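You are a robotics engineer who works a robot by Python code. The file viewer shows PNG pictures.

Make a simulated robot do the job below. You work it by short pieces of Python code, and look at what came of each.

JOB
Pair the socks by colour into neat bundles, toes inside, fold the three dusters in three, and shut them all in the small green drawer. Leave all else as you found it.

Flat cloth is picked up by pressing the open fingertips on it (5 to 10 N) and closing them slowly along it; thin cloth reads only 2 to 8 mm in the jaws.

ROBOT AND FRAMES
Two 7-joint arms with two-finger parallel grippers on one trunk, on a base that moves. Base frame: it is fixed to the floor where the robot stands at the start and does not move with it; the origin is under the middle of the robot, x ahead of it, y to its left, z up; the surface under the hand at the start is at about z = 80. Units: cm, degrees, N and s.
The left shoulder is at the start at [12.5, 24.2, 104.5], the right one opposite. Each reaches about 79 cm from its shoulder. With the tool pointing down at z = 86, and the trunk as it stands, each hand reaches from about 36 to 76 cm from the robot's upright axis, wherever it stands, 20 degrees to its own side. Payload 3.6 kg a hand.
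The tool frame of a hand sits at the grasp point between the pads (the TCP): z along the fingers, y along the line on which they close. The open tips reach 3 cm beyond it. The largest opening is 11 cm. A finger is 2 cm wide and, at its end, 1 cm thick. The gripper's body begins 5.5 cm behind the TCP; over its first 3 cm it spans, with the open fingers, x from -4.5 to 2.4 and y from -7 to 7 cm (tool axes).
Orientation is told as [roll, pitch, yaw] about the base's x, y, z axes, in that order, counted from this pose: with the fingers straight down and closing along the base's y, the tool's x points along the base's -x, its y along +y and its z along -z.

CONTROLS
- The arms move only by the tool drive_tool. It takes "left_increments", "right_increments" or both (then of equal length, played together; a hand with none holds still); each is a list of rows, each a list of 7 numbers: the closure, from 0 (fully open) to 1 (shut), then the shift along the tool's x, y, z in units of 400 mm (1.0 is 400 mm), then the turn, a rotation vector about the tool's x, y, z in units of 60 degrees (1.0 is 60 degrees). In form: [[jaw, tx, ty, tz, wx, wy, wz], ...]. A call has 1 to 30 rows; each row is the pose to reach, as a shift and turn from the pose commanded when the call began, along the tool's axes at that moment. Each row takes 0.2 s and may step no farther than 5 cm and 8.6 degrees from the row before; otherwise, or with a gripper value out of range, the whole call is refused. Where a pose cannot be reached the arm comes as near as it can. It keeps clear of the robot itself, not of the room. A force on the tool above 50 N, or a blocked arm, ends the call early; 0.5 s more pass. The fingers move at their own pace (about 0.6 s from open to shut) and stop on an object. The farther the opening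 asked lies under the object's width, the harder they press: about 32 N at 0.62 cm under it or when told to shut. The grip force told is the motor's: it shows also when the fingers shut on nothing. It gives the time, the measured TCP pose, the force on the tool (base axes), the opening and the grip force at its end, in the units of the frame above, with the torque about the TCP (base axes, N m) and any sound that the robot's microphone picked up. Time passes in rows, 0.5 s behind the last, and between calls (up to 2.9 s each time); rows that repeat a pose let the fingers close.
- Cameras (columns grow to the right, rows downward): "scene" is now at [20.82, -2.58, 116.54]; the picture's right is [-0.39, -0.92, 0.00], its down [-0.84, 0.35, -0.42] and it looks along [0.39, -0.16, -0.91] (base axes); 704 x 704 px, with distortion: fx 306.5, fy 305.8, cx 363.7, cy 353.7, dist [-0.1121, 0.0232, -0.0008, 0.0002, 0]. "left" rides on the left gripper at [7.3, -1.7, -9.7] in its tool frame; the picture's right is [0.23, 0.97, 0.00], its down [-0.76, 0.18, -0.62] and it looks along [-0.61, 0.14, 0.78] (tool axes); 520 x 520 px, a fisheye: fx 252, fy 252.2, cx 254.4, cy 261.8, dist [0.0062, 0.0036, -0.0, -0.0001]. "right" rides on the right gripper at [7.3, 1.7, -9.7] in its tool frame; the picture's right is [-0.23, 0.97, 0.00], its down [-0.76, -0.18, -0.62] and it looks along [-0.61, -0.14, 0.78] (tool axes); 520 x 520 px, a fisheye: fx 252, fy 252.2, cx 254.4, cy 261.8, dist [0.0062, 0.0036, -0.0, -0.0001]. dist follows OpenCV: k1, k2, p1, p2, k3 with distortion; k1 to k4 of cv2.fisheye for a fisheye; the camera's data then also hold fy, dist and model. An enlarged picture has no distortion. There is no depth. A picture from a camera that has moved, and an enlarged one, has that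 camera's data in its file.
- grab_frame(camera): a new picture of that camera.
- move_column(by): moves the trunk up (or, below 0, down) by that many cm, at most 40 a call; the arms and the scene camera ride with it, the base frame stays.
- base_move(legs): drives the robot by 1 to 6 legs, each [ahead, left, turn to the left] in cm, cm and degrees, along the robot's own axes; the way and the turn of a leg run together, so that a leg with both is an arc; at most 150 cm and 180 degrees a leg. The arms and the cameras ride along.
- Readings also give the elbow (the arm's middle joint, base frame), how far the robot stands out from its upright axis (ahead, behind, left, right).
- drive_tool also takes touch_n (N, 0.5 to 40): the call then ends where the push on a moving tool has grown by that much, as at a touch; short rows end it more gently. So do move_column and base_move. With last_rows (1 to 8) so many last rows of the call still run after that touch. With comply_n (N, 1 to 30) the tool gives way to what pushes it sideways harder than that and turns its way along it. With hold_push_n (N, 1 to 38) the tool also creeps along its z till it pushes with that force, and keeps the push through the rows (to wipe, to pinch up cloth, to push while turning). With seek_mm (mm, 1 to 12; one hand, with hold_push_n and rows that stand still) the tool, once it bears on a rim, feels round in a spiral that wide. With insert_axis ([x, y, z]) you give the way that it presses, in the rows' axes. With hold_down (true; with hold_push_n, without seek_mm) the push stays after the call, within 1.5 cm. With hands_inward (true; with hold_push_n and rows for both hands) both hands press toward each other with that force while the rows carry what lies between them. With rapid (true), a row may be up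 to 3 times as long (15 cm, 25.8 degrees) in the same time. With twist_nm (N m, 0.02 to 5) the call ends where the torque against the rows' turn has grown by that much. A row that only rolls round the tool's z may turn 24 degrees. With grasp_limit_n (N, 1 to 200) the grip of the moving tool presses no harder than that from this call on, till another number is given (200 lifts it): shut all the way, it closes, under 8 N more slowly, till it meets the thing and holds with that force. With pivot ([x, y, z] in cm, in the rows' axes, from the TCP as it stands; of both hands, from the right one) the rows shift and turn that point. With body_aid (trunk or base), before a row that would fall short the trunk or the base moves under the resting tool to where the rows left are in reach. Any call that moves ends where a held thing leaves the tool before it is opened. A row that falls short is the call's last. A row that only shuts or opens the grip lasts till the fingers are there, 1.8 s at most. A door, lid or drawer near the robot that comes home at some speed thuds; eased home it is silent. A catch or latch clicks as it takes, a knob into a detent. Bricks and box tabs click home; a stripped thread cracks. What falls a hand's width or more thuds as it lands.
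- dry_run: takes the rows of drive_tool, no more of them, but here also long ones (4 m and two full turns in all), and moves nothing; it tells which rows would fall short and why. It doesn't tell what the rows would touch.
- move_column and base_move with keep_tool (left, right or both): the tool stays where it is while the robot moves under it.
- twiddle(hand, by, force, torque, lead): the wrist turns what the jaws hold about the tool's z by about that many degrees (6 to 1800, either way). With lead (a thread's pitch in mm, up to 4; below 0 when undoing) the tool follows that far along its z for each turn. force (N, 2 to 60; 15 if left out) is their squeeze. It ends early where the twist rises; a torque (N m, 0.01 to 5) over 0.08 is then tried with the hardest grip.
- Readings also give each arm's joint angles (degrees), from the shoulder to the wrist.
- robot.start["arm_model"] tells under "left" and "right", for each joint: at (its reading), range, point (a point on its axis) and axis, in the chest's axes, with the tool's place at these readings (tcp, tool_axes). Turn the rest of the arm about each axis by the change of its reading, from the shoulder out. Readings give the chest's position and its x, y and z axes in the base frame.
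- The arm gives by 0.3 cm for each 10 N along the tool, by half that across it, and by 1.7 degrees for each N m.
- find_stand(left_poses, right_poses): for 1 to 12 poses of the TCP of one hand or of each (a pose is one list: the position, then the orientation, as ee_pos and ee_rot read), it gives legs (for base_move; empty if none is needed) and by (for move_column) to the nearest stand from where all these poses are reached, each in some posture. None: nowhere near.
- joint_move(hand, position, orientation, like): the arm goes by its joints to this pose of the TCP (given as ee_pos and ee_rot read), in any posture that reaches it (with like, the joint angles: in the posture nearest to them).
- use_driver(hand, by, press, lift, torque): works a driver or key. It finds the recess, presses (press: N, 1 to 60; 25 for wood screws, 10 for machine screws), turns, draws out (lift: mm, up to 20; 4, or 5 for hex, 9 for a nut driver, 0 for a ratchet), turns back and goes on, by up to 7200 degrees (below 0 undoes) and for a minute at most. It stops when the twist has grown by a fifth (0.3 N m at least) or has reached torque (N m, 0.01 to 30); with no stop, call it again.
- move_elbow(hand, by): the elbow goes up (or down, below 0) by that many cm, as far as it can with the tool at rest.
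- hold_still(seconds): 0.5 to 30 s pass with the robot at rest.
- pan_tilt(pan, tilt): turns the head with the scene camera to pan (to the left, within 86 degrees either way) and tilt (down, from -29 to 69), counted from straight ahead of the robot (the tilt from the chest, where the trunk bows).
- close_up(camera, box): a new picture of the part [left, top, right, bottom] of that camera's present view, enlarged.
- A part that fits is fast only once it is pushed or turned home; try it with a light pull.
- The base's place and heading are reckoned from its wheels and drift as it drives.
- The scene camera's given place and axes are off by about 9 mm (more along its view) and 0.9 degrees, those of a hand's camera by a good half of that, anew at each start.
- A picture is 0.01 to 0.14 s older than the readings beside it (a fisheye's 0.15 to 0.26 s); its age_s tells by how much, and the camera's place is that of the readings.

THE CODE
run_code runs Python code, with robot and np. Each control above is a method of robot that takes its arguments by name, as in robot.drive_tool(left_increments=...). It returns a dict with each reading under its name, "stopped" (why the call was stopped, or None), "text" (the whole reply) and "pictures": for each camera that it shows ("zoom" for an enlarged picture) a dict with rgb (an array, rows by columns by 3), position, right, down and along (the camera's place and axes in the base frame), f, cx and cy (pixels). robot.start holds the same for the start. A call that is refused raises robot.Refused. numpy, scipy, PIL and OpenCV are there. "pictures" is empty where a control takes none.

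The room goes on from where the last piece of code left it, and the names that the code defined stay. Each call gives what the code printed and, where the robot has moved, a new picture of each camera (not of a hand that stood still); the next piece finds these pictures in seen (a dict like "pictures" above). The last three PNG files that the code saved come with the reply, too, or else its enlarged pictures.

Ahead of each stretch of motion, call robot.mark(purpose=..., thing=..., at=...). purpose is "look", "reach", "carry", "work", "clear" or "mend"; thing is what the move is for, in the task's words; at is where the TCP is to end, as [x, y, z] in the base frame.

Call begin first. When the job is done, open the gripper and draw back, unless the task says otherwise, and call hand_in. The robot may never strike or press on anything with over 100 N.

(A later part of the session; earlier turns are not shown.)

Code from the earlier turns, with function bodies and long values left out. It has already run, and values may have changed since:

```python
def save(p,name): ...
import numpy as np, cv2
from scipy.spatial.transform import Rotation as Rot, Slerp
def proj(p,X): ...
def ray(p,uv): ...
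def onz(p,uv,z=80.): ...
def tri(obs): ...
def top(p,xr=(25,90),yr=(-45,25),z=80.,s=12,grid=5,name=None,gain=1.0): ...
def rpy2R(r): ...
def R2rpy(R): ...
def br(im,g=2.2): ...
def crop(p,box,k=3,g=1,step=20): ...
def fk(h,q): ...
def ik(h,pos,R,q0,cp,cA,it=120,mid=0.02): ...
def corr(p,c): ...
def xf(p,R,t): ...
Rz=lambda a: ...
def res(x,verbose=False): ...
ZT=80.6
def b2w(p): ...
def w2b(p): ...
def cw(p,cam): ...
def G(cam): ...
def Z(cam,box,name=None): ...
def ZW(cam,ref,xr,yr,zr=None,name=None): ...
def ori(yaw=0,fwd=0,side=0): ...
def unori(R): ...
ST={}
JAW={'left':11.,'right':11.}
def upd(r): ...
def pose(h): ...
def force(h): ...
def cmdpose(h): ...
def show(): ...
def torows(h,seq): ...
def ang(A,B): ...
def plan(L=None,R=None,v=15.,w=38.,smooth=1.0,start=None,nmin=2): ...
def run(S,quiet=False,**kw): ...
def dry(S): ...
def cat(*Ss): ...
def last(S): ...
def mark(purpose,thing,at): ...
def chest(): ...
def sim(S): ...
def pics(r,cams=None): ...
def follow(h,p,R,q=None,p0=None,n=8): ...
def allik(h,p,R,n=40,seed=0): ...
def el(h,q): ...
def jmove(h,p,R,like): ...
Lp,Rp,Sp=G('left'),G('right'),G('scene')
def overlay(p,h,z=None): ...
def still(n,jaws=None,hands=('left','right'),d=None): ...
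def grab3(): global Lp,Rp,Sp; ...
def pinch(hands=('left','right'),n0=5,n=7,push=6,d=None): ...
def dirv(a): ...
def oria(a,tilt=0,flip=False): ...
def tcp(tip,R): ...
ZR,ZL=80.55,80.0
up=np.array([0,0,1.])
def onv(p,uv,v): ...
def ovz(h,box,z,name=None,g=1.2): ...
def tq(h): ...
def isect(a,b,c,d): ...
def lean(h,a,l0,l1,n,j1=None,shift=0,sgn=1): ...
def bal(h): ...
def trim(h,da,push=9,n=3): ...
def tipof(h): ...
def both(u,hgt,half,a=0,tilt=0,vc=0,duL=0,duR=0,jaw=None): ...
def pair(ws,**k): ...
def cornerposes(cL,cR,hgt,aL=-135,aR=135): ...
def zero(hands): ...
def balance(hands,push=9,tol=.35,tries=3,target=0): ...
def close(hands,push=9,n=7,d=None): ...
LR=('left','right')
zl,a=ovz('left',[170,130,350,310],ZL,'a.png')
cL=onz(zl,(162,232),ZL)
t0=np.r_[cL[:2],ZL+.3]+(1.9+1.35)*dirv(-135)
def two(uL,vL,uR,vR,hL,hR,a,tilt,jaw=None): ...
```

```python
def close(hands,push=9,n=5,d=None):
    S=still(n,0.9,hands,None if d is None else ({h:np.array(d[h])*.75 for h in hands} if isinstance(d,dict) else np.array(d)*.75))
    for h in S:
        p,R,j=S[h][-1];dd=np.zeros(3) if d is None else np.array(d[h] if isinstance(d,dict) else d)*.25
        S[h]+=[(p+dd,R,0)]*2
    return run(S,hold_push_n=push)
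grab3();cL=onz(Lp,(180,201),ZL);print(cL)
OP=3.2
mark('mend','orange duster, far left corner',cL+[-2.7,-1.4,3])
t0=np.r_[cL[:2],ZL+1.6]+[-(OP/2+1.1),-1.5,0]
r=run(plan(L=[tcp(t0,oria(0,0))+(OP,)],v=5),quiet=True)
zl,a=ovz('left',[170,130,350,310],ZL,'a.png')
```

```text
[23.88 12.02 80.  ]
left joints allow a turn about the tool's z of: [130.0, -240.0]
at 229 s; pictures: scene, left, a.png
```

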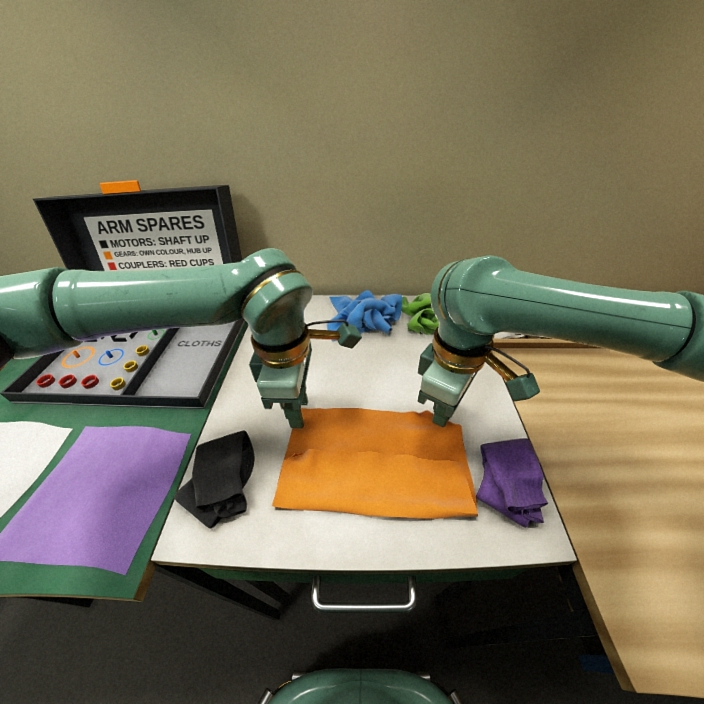

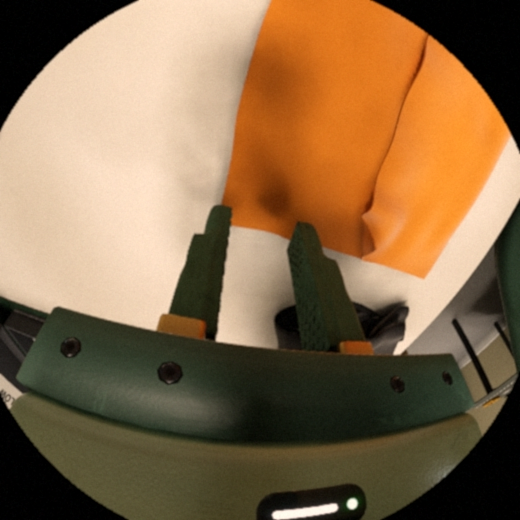

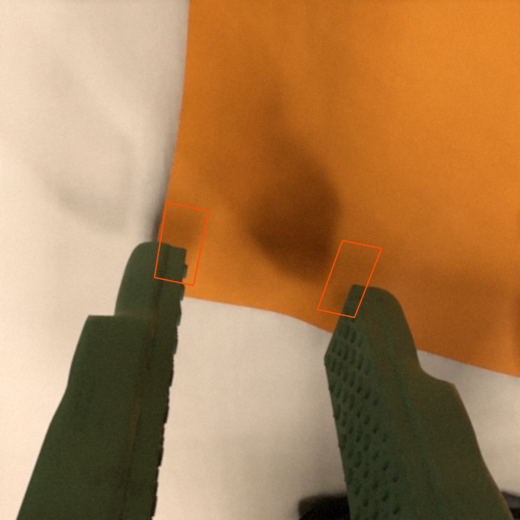

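```python
p,R_=pose('left')
r=run(plan(L=[(np.r_[p[:2],ZL+3.3]+[-.1,.1,0],oria(0,0.3))],v=4),quiet=True);zero(('left',))
r=run(still(3,None,('left',)),hold_push_n=9,quiet=True)
if balance(('left',),target=.0,tol=.3): r=close(('left',),n=6,d=[-.8,0,0])
z=Z('left',[200,140,340,280],'a.png')
```

```text
left joints allow a turn about the tool's z of: [130.0, -240.0]
left joints allow a turn about the tool's z of: [130.0, -240.0]
bal {'left': (0.93, np.float64(11.1))}
bal {'left': (0.3, np.float64(8.2))}
left joints allow a turn about the tool's z of: [130.0, -240.0]
L [20.33 10.64 82.94] [90.2  0.4 -0.3] F [ 2.6 -0.7  9.7] w 0.25 g 25.9 q [ 110   30  -99  106 -120   99  -44] el [ 10.  38. 106.]
R [ 20.   -11.57  85.48] [54.8 -0.5  0.1] F [ 0.2 -0.3  0.3] w 0.2 g 32.5 q [ 107   34  -90  108  126 -110   54] el [  9. -38. 104.]
t 234.4 stopped None
at 234 s; pictures: scene, left, a.png
```

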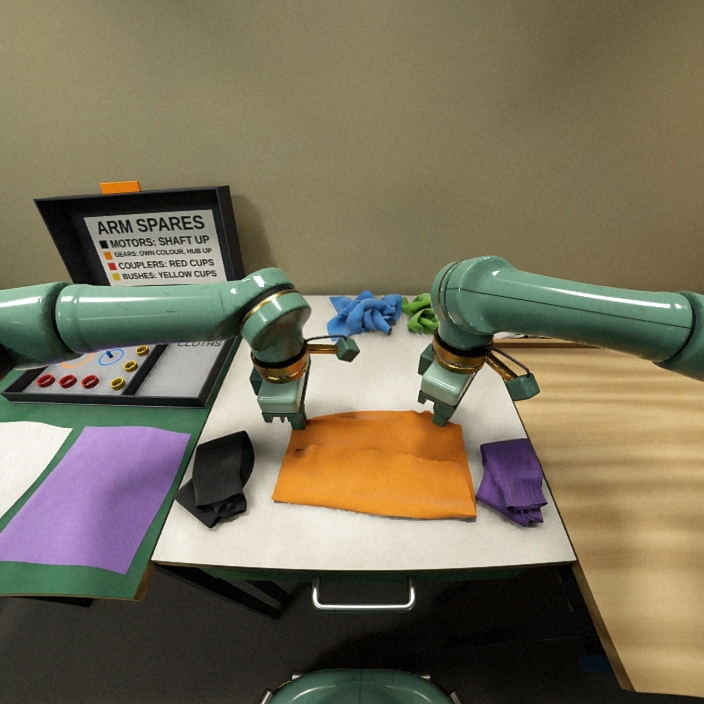

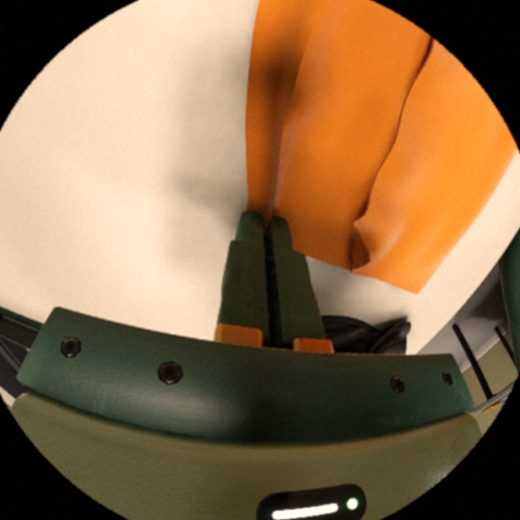

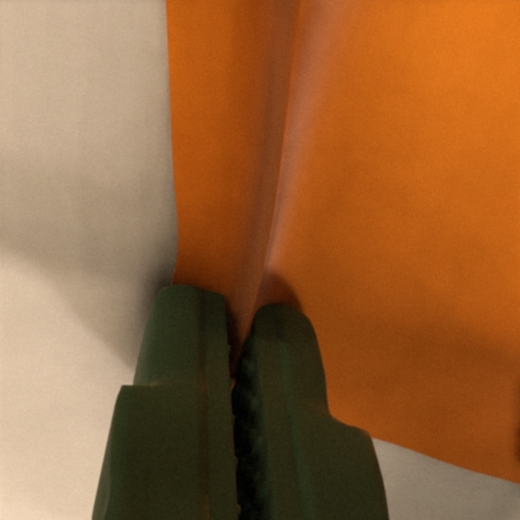

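```python
def twoa(uL,vL,uR,vR,hL,hR,aL,aR,tilt,jaw=None):
    T=Rot.from_euler('y',-tilt,degrees=True).as_matrix()
    return tcp([uL,vL,ZL+hL],T@oria(aL))+(jaw,),tcp([uR,vR,ZR+hR],T@oria(aR))+(jaw,)
mark('work','orange duster, second fold',[12,11,84])
S=pair([twoa(19.4,10.7,19.0,-11.3,2.4,3.8,-2,-27,2),twoa(16.9,10.8,15.1,-11.0,3.6,5.4,-4,-6,12),twoa(14.5,11.0,11.3,-10.7,3.0,3.9,-4,10,22),twoa(13.5,11.1,9.8,-10.6,1.5,1.7,-4,18,25)],v=5,w=30)
d=dry(S)
if 'every row' in d['text']:
    r=run(S);grab3();top(Sp,(-3,35),(-22,22),ZT-.2,20,name='a.png')
```

```text
dry 18 rows: right hand would fall short: row 16, 17, 18 (row 16: joint 4 at its end (1 is at the shoulder); short by 1.0 cm and 3.0 degrees; the last pose is in reach with the trunk moved by 5.0 cm; with body_aid the robot looks for a place from which the rows are in reach)
at 234 s; pictures: scene
```

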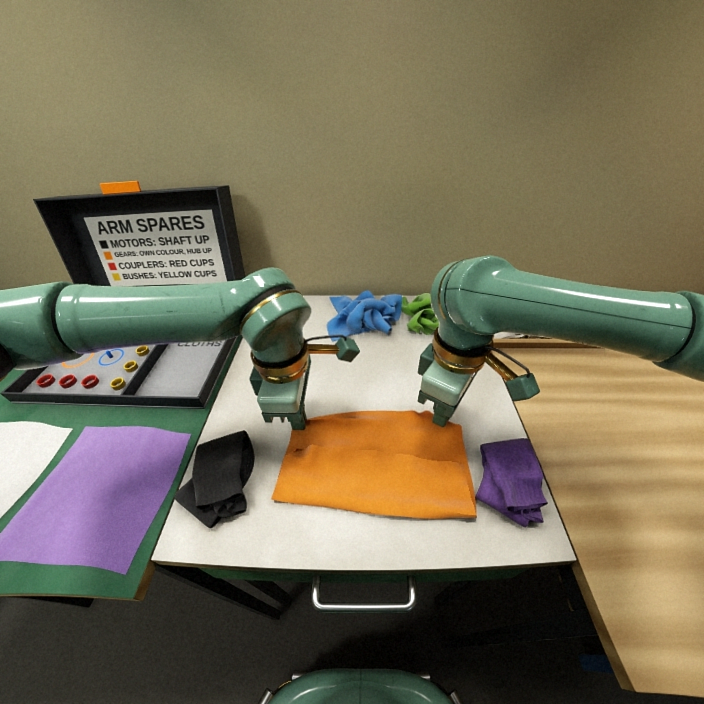

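```python
def twoa(uL,vL,uR,vR,hL,hR,aL,aR,tilt,jaw=None):
    tl,tr=tilt if isinstance(tilt,tuple) else (tilt,tilt)
    T=lambda t:Rot.from_euler('y',-t,degrees=True).as_matrix()
    return tcp([uL,vL,ZL+hL],T(tl)@oria(aL))+(jaw,),tcp([uR,vR,ZR+hR],T(tr)@oria(aR))+(jaw,)
S=pair([twoa(19.4,10.7,19.0,-11.3,2.4,3.8,-2,-27,2),twoa(16.9,10.8,15.1,-11.0,3.6,5.4,-4,-6,12),twoa(14.5,11.0,11.3,-10.7,3.0,3.9,-4,10,(22,17)),twoa(13.5,11.1,9.8,-10.6,1.5,1.7,-4,18,(26,16))],v=5,w=30)
d=dry(S)
if 'every row' in d['text']:
    r=run(S);grab3();top(Sp,(-3,35),(-22,22),ZT-.2,20,name='a.png')
```

```text
dry 17 rows: every row is in reach
left joints allow a turn about the tool's z of: [210.0, -200.0] | right joints allow a turn about the tool's z of: [140.0, -230.0]
L [12.14 11.12 84.16] [85.8 25.5  0.2] F [-0.1 -0.2  0.1] w 0.25 g 25.3 q [ 116   31 -106  140 -150  104  -15] el [ 10.  39. 108.]
R [  8.97 -10.54  85.09] [108.  16.  -0.] F [ 0.2 -0.4  0.1] w 0.2 g 32.2 q [ 104   35  -90  141  111 -117   37] el [  9. -39. 103.]
t 238.1 stopped None
at 238 s; pictures: scene, right, left, a.png
```

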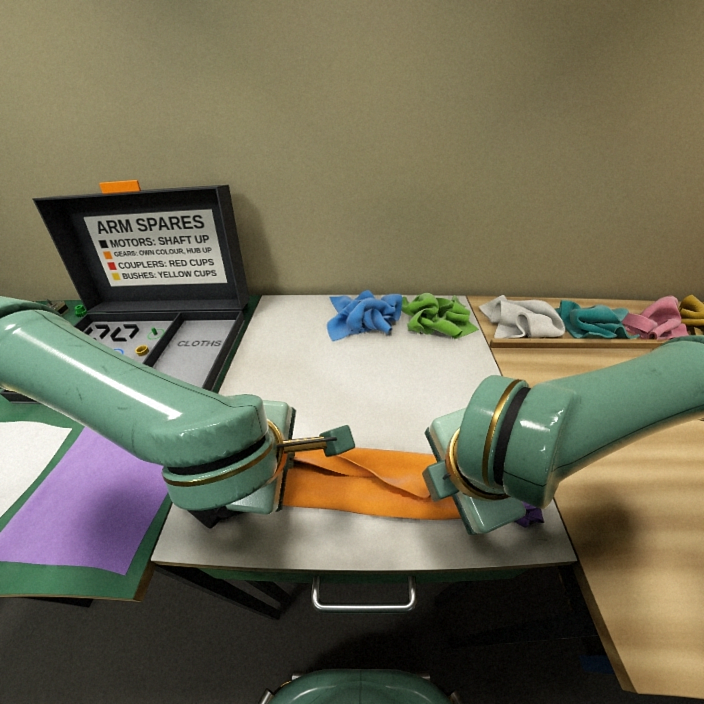

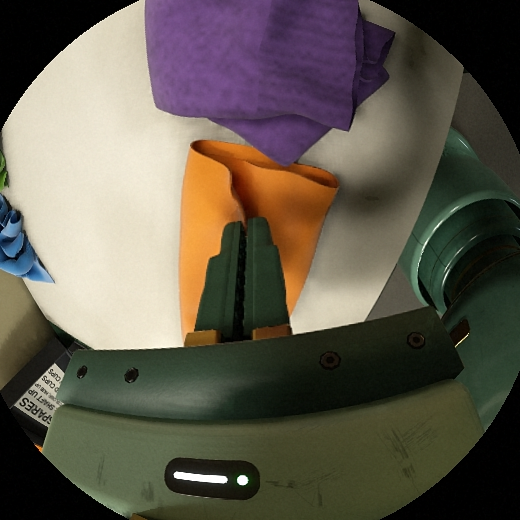

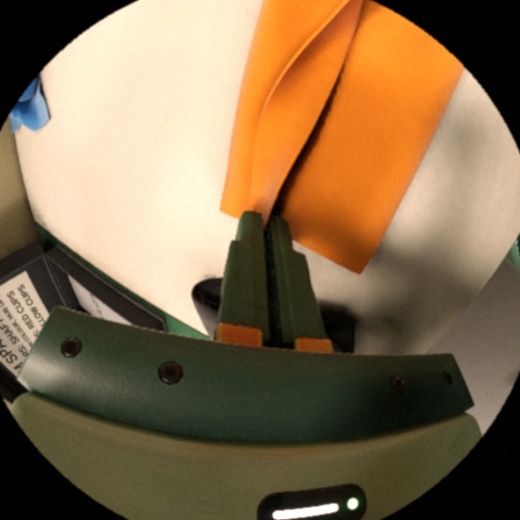

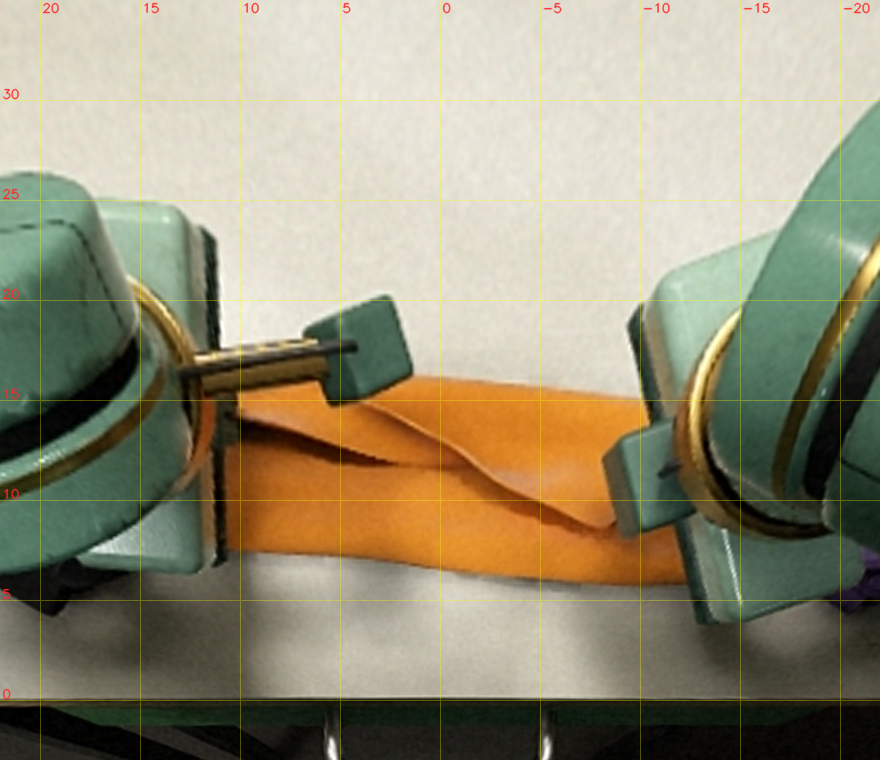

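```python
mark('clear','orange duster',[14,18,93])
S=pair([twoa(13.3,11.1,9.7,-10.6,1.3,1.3,-4,18,(26,16)),twoa(13.2,11.1,9.6,-10.7,1.5,1.4,-4,18,(26,15),1.6),twoa(8.2,11.5,6.2,-11.8,1.2,1.3,-4,12,(10,3)),twoa(8,13,7,-13,7,7,0,0,0,3.2),twoa(17,18,17,-19,11,11,0,0,0,3.2)],v=[4,.5,5,9,14],w=30)
d=dry(S)
if 'every row' in d['text']:
    r=run(S);grab3();top(Sp,(-3,35),(-22,22),ZT-.2,20,name='a.png');z=Z('scene',[260,380,500,560],'b.png')
```

```text
dry 17 rows: every row is in reach
left joints allow a turn about the tool's z of: [120.0, -260.0] | right joints allow a turn about the tool's z of: [190.0, -220.0]
L [17.   18.03 93.98] [90.1  0.1  0. ] F [-0.  -0.2  0. ] w 3.2 g 0.1 q [ 124   44  -95  116 -112  111  -54] el [  5.  44. 112.]
R [ 17.05 -19.07  94.57] [89.9  0.   0.2] F [-0.1 -0.2 -0.1] w 3.23 g 0.0 q [ 116   48  -84  116  144 -122   22] el [  4. -45. 109.]
t 242.1 stopped None
at 242 s; pictures: scene, right, left, a.png, b.png
```

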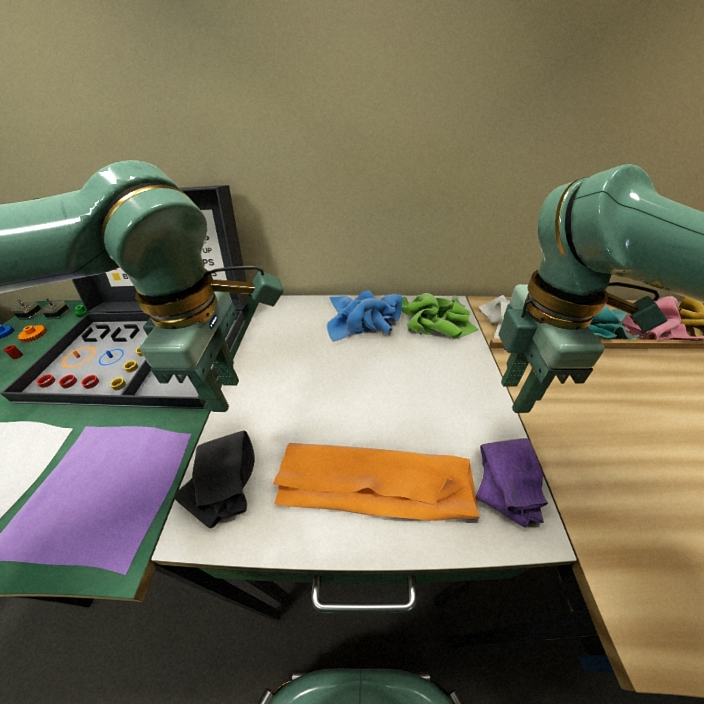

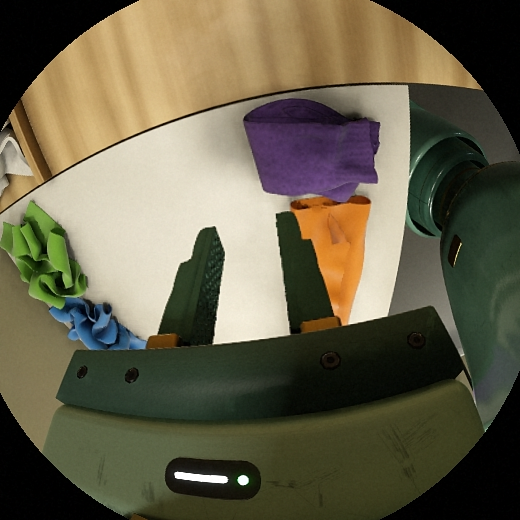

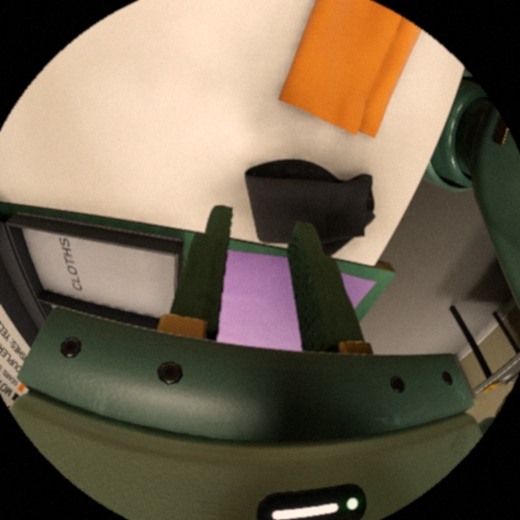

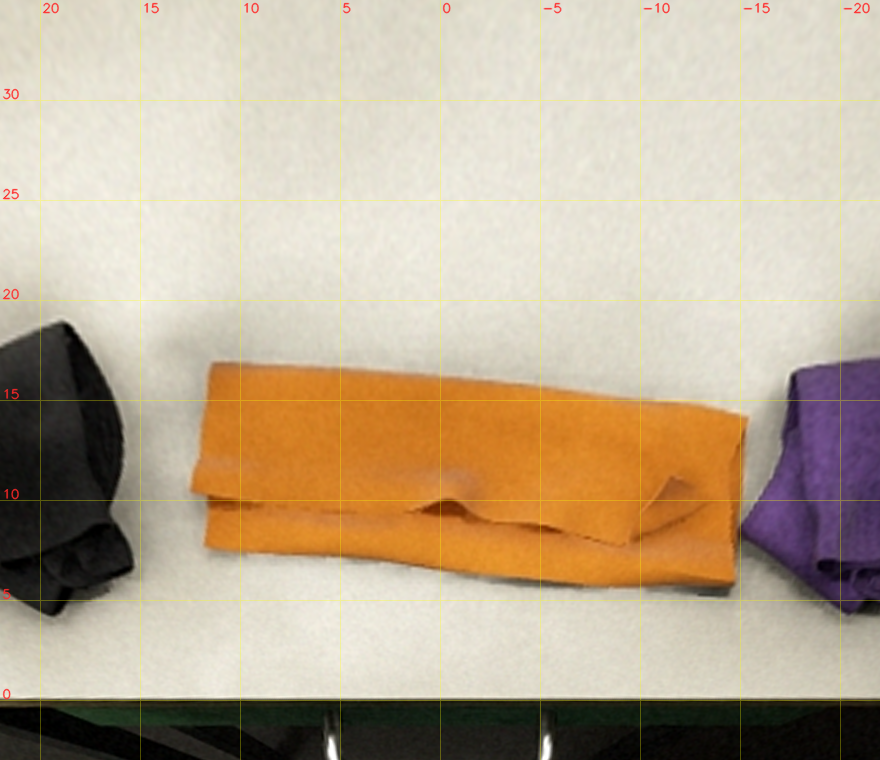

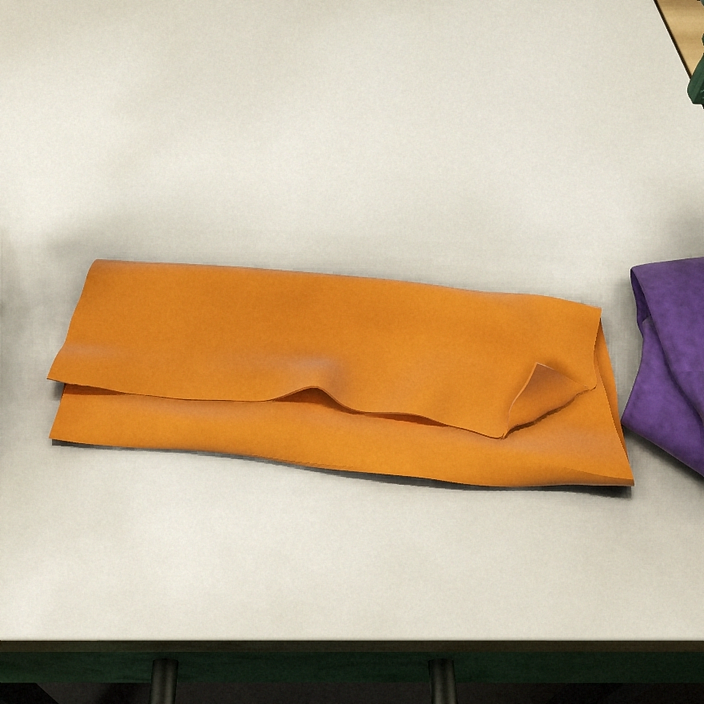

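```python
mark('mend','orange duster, dog-eared corner',[6.5,-13.3,84.2])
R_=oria(28,-5)
S=plan(R=[tcp([13.6,-10.4,ZR+3.5],R_)+(0.6,),tcp([13.3,-10.4,ZR+.7],R_),tcp([10.5,-11.6,ZR+.55],R_),tcp([6.6,-13.2,ZR+.6],R_),tcp([7,-14,ZR+6],R_),([17,-20,94],ori(90),3.2)],v=[13,6,4,4,9,14],smooth=.6)
d=dry(S)
if 'every row' in d['text']:
    r=run(S);grab3();top(Sp,(-3,35),(-22,22),ZT-.2,20,name='a.png');z=Z('scene',[260,380,500,560],'b.png')
```

```text
dry 25 rows: every row is in reach
right joints allow a turn about the tool's z of: [190.0, -220.0]
L [16.97 18.01 93.96] [90.2  0.2  0. ] F [-0.  -0.2  0.4] w 3.2 g 0.0 q [ 124   44  -95  116 -112  111  -54] el [  5.  44. 112.]
R [ 17.02 -20.    93.97] [90.   0.  -0.2] F [ 0.1 -0.2  0.1] w 3.2 g 0.1 q [ 116   49  -84  117  143 -122   21] el [  4. -45. 108.]
t 247.4 stopped None
at 247 s; pictures: scene, right, a.png, b.png
```

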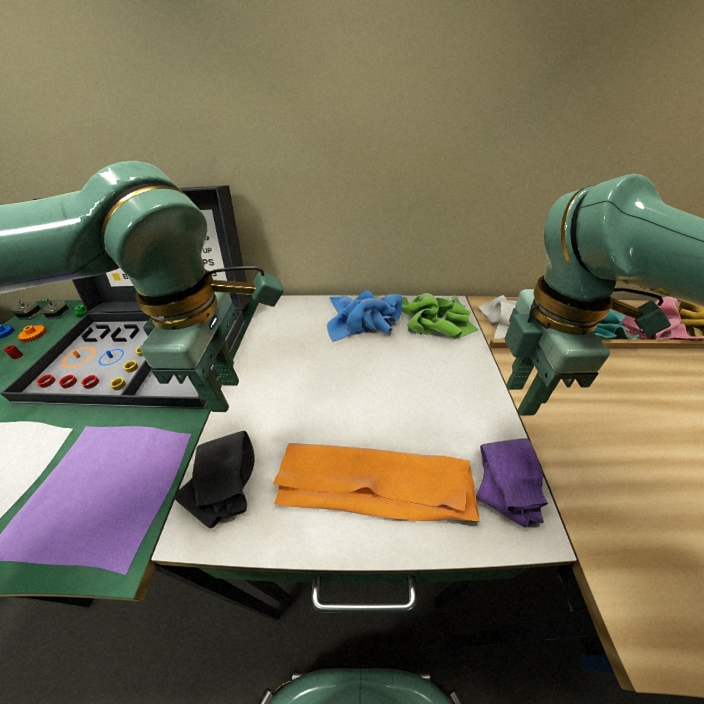

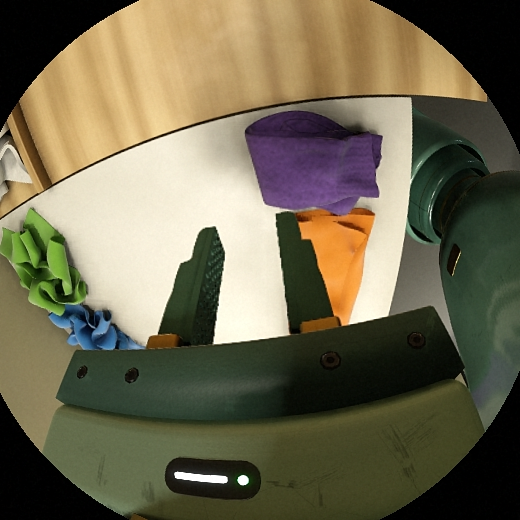

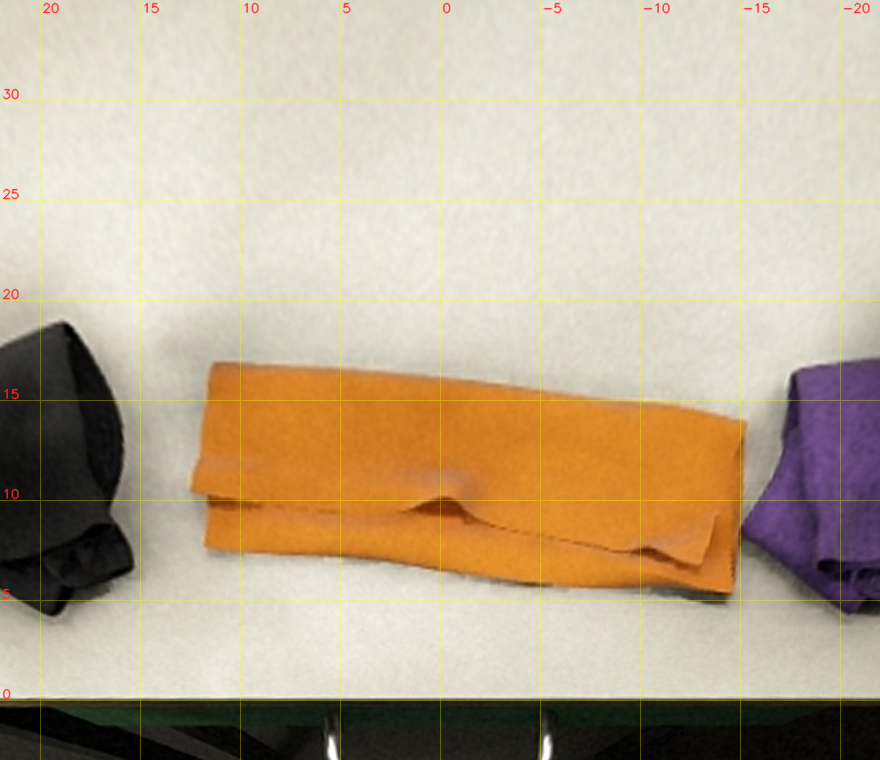

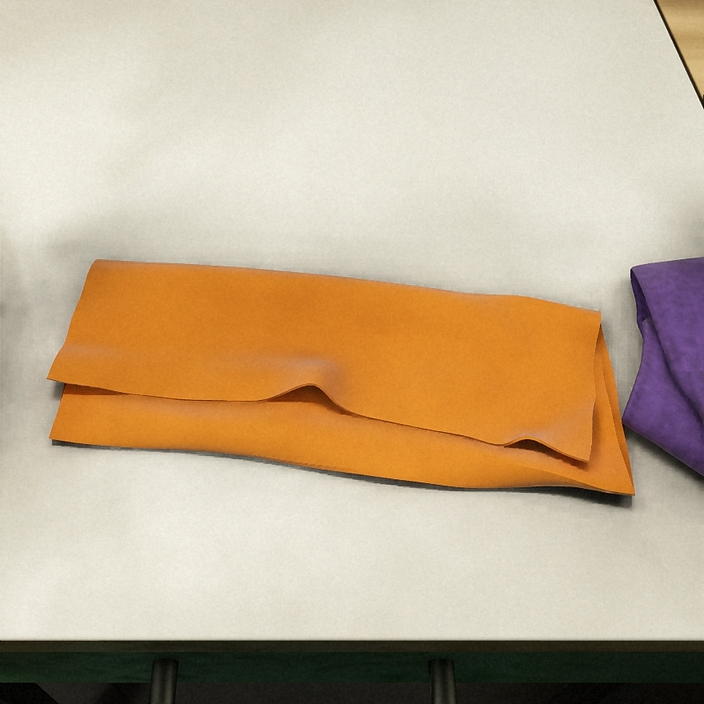

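```python
mark('reach','orange duster',[12.6,8.5,83.5])
S=pair([twoa(12.6,8.7,10.6,-10.7,3.5,3.5,-5,-5,0),twoa(12.6,8.5,10.6,-10.5,.5,.5,-5,-5,0)],v=[14,6])
r=run(S,quiet=True)
mark('carry','orange duster',[6.3,9.6,83.3])
S=still(2,None,LR);zl_,zr_=S['left'][-1][0][2],S['right'][-1][0][2]
S=cat(S,plan(L=[([6.4,9.7,zl_],ori(90))],R=[([6.2,-9.4,zr_],ori(90))],start=last(S),v=6))
d=dry(S)
if 'every row' in d['text']:
    r=run(S,hold_push_n=3.5)
    mark('clear','orange duster',[24,16,94])
    r=run(pair([twoa(6.6,10,6.4,-10,5,5,0,0,0),twoa(22,17,16,-20,11,11,0,0,0)],v=[8,16]))
    grab3();top(Sp,(-3,60),(-27,27),ZT-.2,14,name='a.png');z=Z('scene',[310,270,490,360],'b.png')
```

```text
left joints allow a turn about the tool's z of: [140.0, -230.0] | right joints allow a turn about the tool's z of: [170.0, -240.0]
dry 10 rows: every row is in reach
left joints allow a turn about the tool's z of: [160.0, -220.0] | right joints allow a turn about the tool's z of: [170.0, -250.0]
L [ 6.37  9.67 83.2 ] [89.7  0.5 -0.1] F [ 1.1 -0.8  4.8] w 2.95 g 0.6 q [ 108   31  -96  134 -126  103  -18] el [ 10.  38. 105.]
R [ 6.17 -9.35 83.58] [89.4  0.4 -0. ] F [ 1.5 -0.6  4. ] w 3.2 g 0.0 q [ 105   33  -92  136  120 -108   48] el [  9. -38. 103.]
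t 252.6 stopped None
left joints allow a turn about the tool's z of: [110.0, -260.0] | right joints allow a turn about the tool's z of: [190.0, -220.0]
L [22.12 17.08 93.92] [90.4 -0.8 -0.2] F [-0.  -0.2  0.4] w 3.25 g 0.1 q [ 124   38  -97  103 -112  111  -62] el [  7.  42. 112.]
R [ 16.1  -20.04  94.47] [90.1 -0.2  0.3] F [ 0.2 -0.3 -0.2] w 3.2 g 0.0 q [ 118   50  -85  119  144 -121   21] el [  3. -46. 109.]
t 255.2 stopped None
at 255 s; pictures: scene, right, left, a.png, b.png
```

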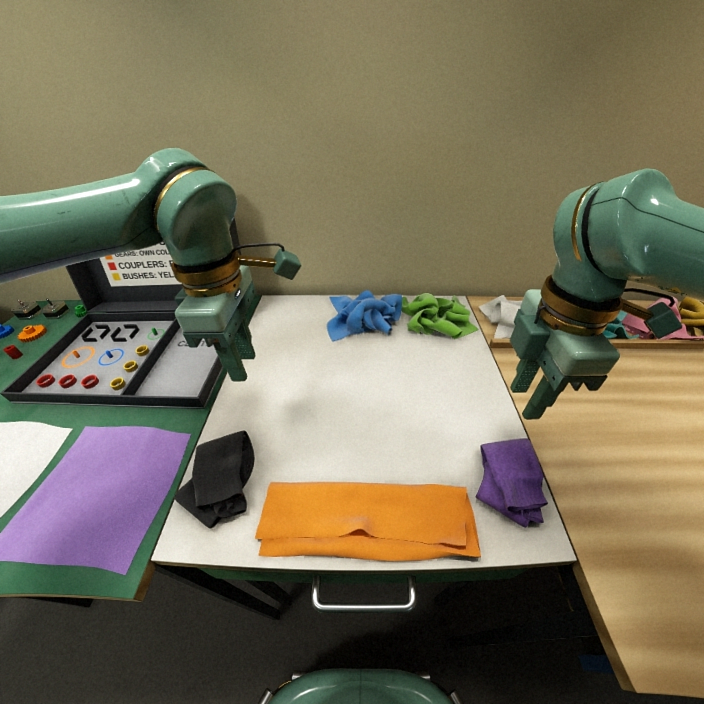

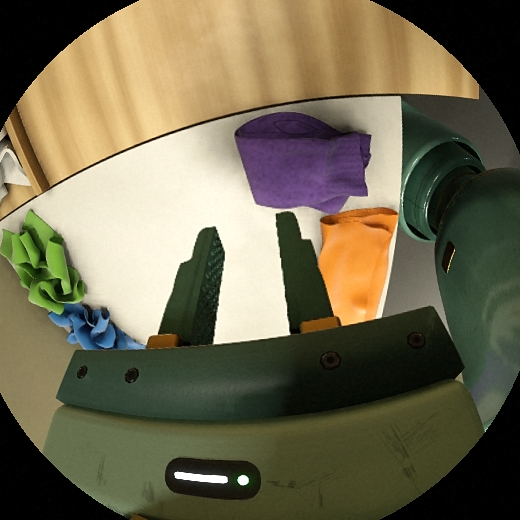

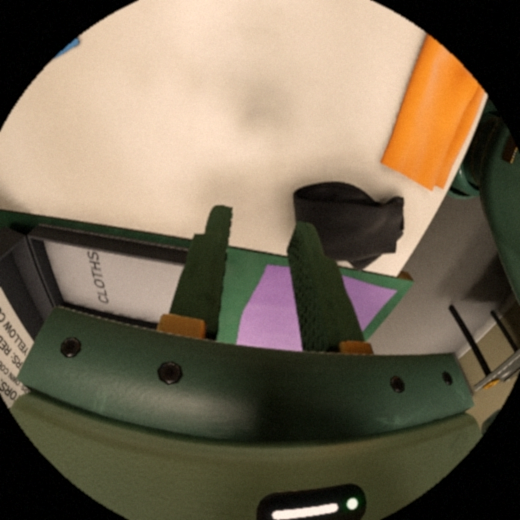

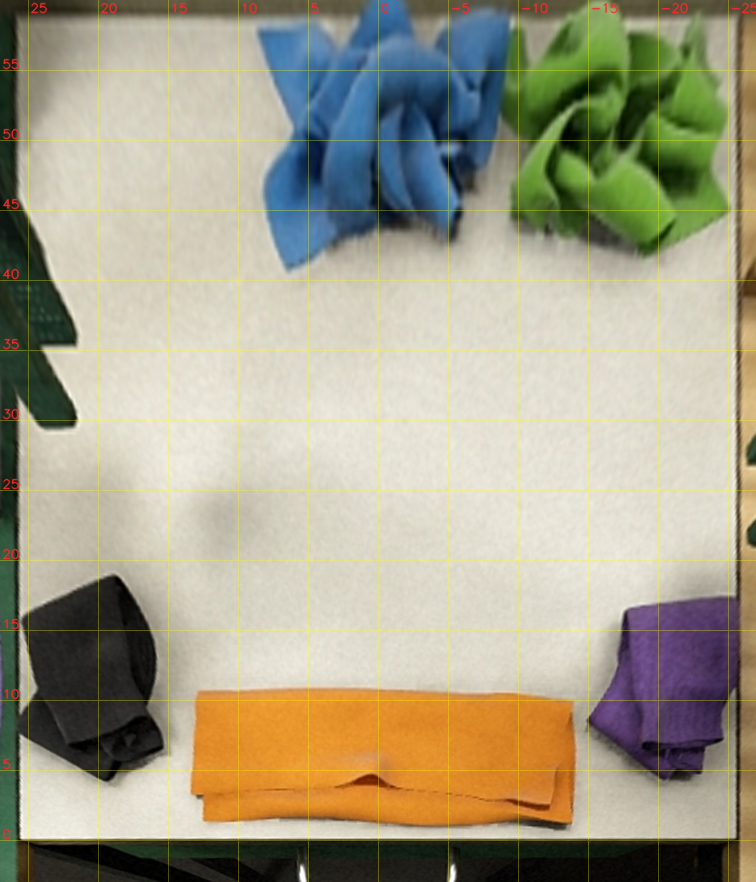

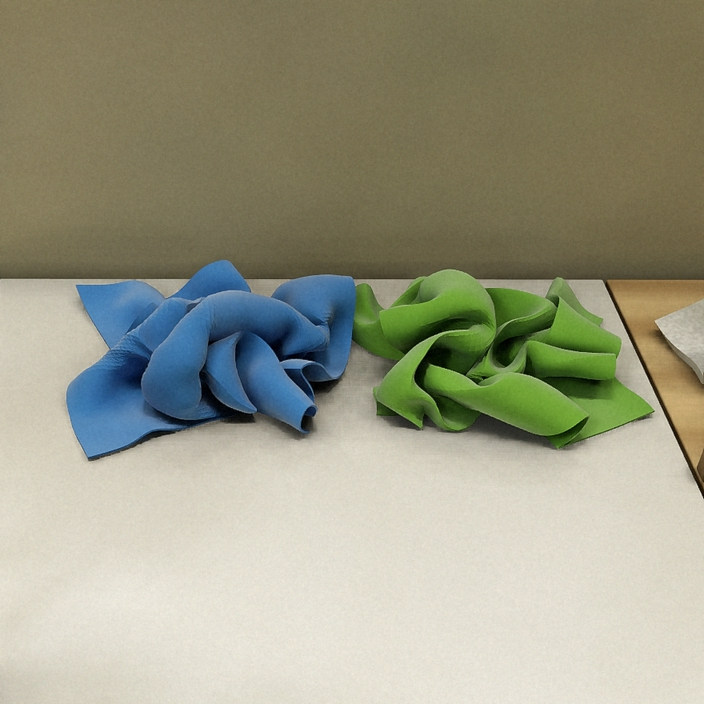

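```python
mark('reach','blue duster, corner',[43,6,85])
r=upd(robot.base_move(legs=[[5,0,0]]));print(r['stopped'],r['robot x, y, heading'])
cA_=np.array([40.9,6.8,ZL+2.2]);OP=2.9
t0=cA_+(OP/2+.9)*dirv(15)+1.4*dirv(-75)
S=plan(L=[tcp(t0+[-2,1,4],oria(15,0))+(OP,),tcp(t0,oria(15,0))],v=[16,8])
d=dry(S)
if 'every row' in d['text']:
    r=run(S);zl,a=ovz('left',[150,100,370,320],ZL,'a.png');grab3();top(Sp,(-3,60),(-27,27),ZT-.2,14,name='b.png')
```

```text
None [10.87, -22.05, 10.2]
dry 11 rows: every row is in reach
left joints allow a turn about the tool's z of: [100.0, -250.0]
L [43.53  6.11 85.3 ] [105.2  -0.   -0. ] F [-0.  -0.2  0.2] w 2.95 g 0.1 q [ 110   -5 -101   28 -112  105  -76] el [ 18.  19. 105.]
R [ 21.09 -20.    94.45] [90.2 -0.2  0.2] F [-0.1 -0.1  0.1] w 3.2 g 0.0 q [ 118   50  -85  119  144 -121   21] el [  8. -46. 109.]
t 259.9 stopped None
at 260 s; pictures: scene, right, left, a.png, b.png
```

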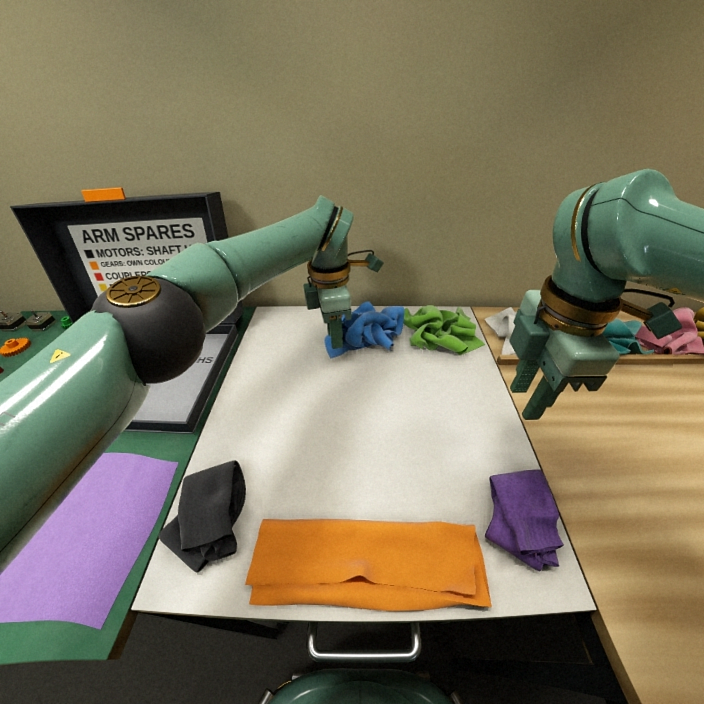

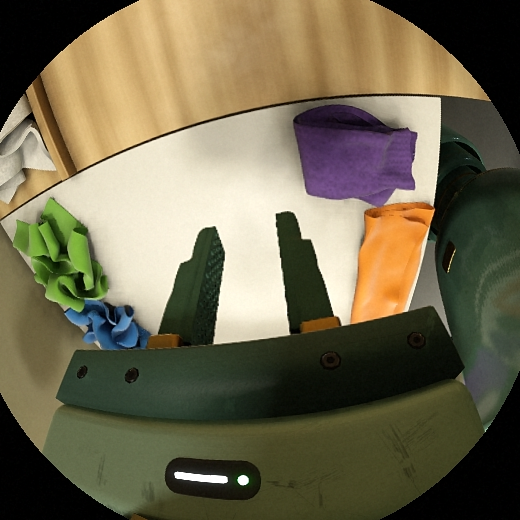

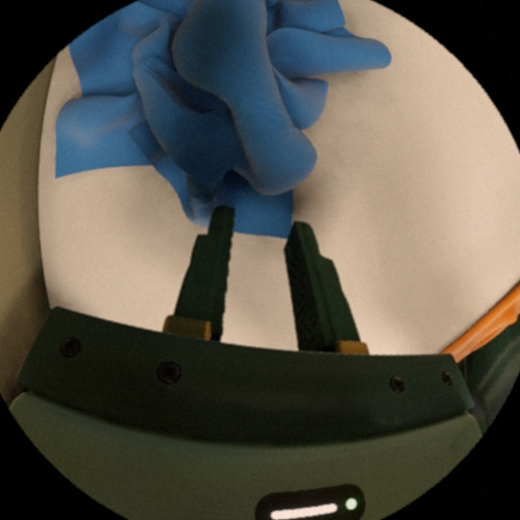

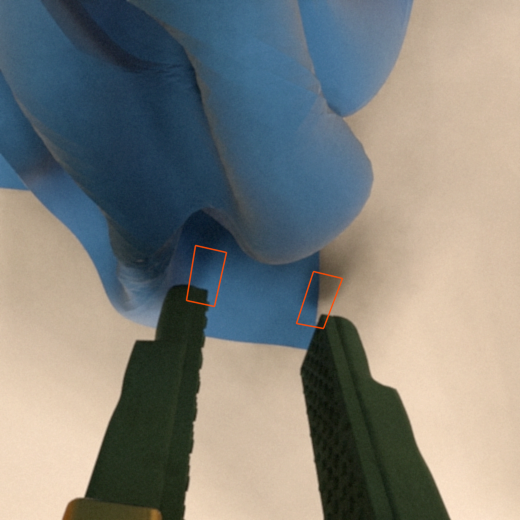

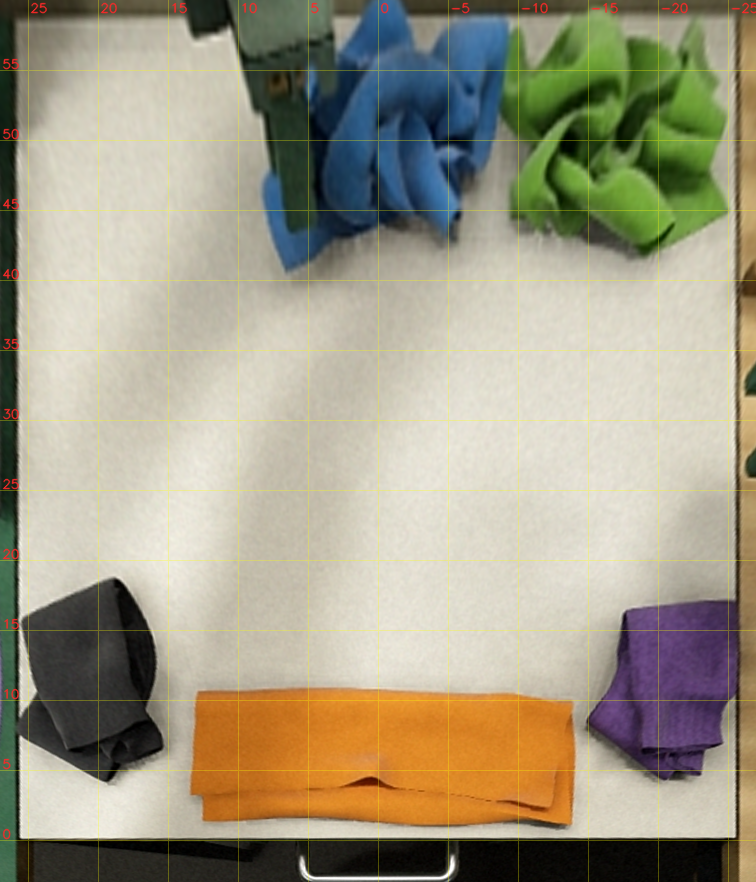

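```python
p,R_=pose('left');p=np.r_[p[:2],ZL+3.35]+.45*dirv(15)+.35*dirv(105)
S=plan(L=[(p+.7*up,oria(15,0.3)),(p,)],v=4);d=dry(S)
if 'every row' in d['text']:
    r=run(S,quiet=True);zero(('left',))
    r=run(still(3,None,('left',)),hold_push_n=9,quiet=True)
    ok=balance(('left',),tol=.35);zl,a=ovz('left',[200,140,340,280],ZL,'b.png')
    if ok: r=close(('left',),n=5)
    z=Z('left',[200,140,340,280],'a.png')
```

```text
dry 5 rows: every row is in reach
left joints allow a turn about the tool's z of: [90.0, -250.0]
left joints allow a turn about the tool's z of: [90.0, -250.0]
bal {'left': (0.44, np.float64(10.2))}
bal {'left': (-0.73, np.float64(10.4))}
bal {'left': (0.38, np.float64(9.8))}
bal {'left': 0.14}
left joints allow a turn about the tool's z of: [90.0, -250.0]
L [43.82  6.51 83.03] [104.9   0.5   0. ] F [-0.8 -1.2  9.6] w 0.25 g 23.1 q [ 107   -5 -101   26 -112  102  -76] el [ 18.  19. 104.]
R [ 21.03 -20.02  94.5 ] [90.1 -0.1  0.2] F [ 0.   0.  -0.1] w 3.2 g 0.1 q [ 118   50  -85  119  144 -121   21] el [  8. -46. 109.]
t 266.7 stopped None
at 267 s; pictures: scene, left, b.png, a.png
```

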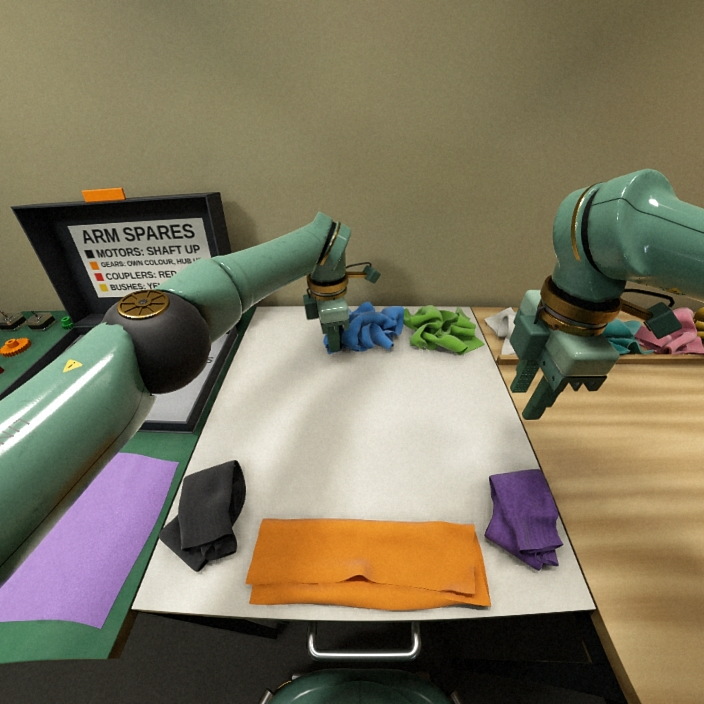

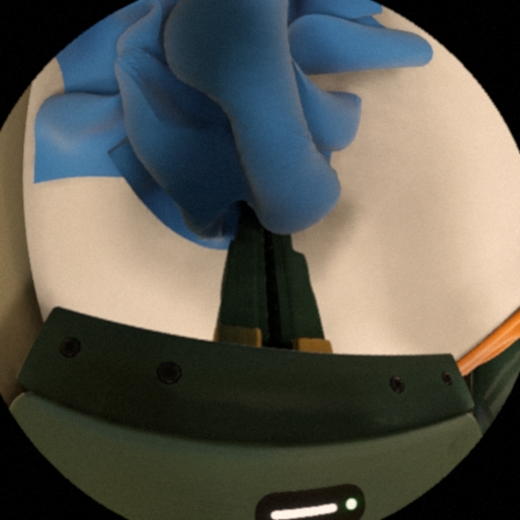

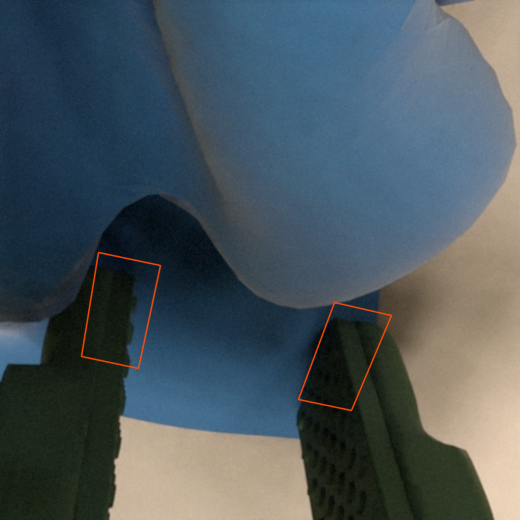

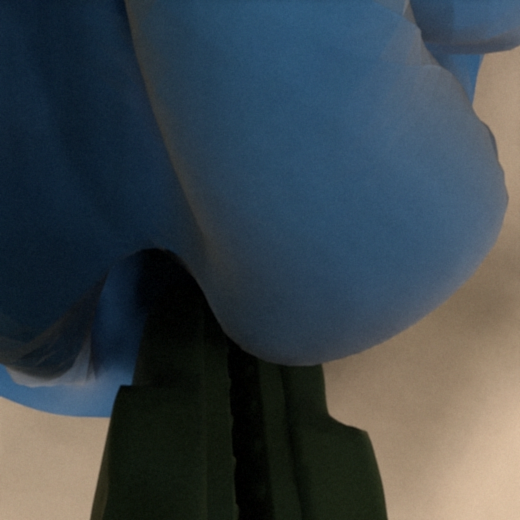

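```python
def balance(hands,push=9,tol=.5,tries=2,target=0):
    for i in range(tries+1):
        B={h:bal(h)[1]-target for h in hands};print('bal',{h:(round(B[h],2),float(round(force(h)[2],1))) for h in hands})
        if all(abs(b)<=tol for b in B.values()): return True
        if i==tries: return all(abs(b)<=tol+.15 for b in B.values())
        kw={}
        for h in hands:
            da=float(np.clip(-0.5*B[h],-.55,.55)) if abs(B[h])>tol-.1 else 0.
            kw[h+'_increments']=[[1-JAW[h]/11,0,float(3*np.sin(np.radians(da))/40),0,da/60,0,0]]*2
        upd(robot.drive_tool(**kw,hold_push_n=push))
mark('carry','blue duster',[16,12,85.5])
r=run(plan(L=[([42.3,8.5,84],),([33,11,85.5],oria(0)),([16,12,85.5],oria(-10))],v=[6,11,11]))
grab3();top(Sp,(5,60),(-27,27),ZT-.2,16,name='a.png');
```

```text
left joints allow a turn about the tool's z of: [140.0, -240.0]
L [16.02 12.09 85.49] [80.  -0.2 -0.1] F [ 0.  -0.3  0.1] w 0.25 g 23.9 q [ 115   36  -98  128 -118  100  -40] el [ 14.  41. 108.]
R [ 21.07 -19.99  94.46] [90.2 -0.2  0.2] F [-0.1 -0.2  0.1] w 3.2 g 0.0 q [ 118   50  -85  119  144 -121   21] el [  8. -46. 109.]
t 270.6 stopped None
at 271 s; pictures: scene, left, a.png
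```

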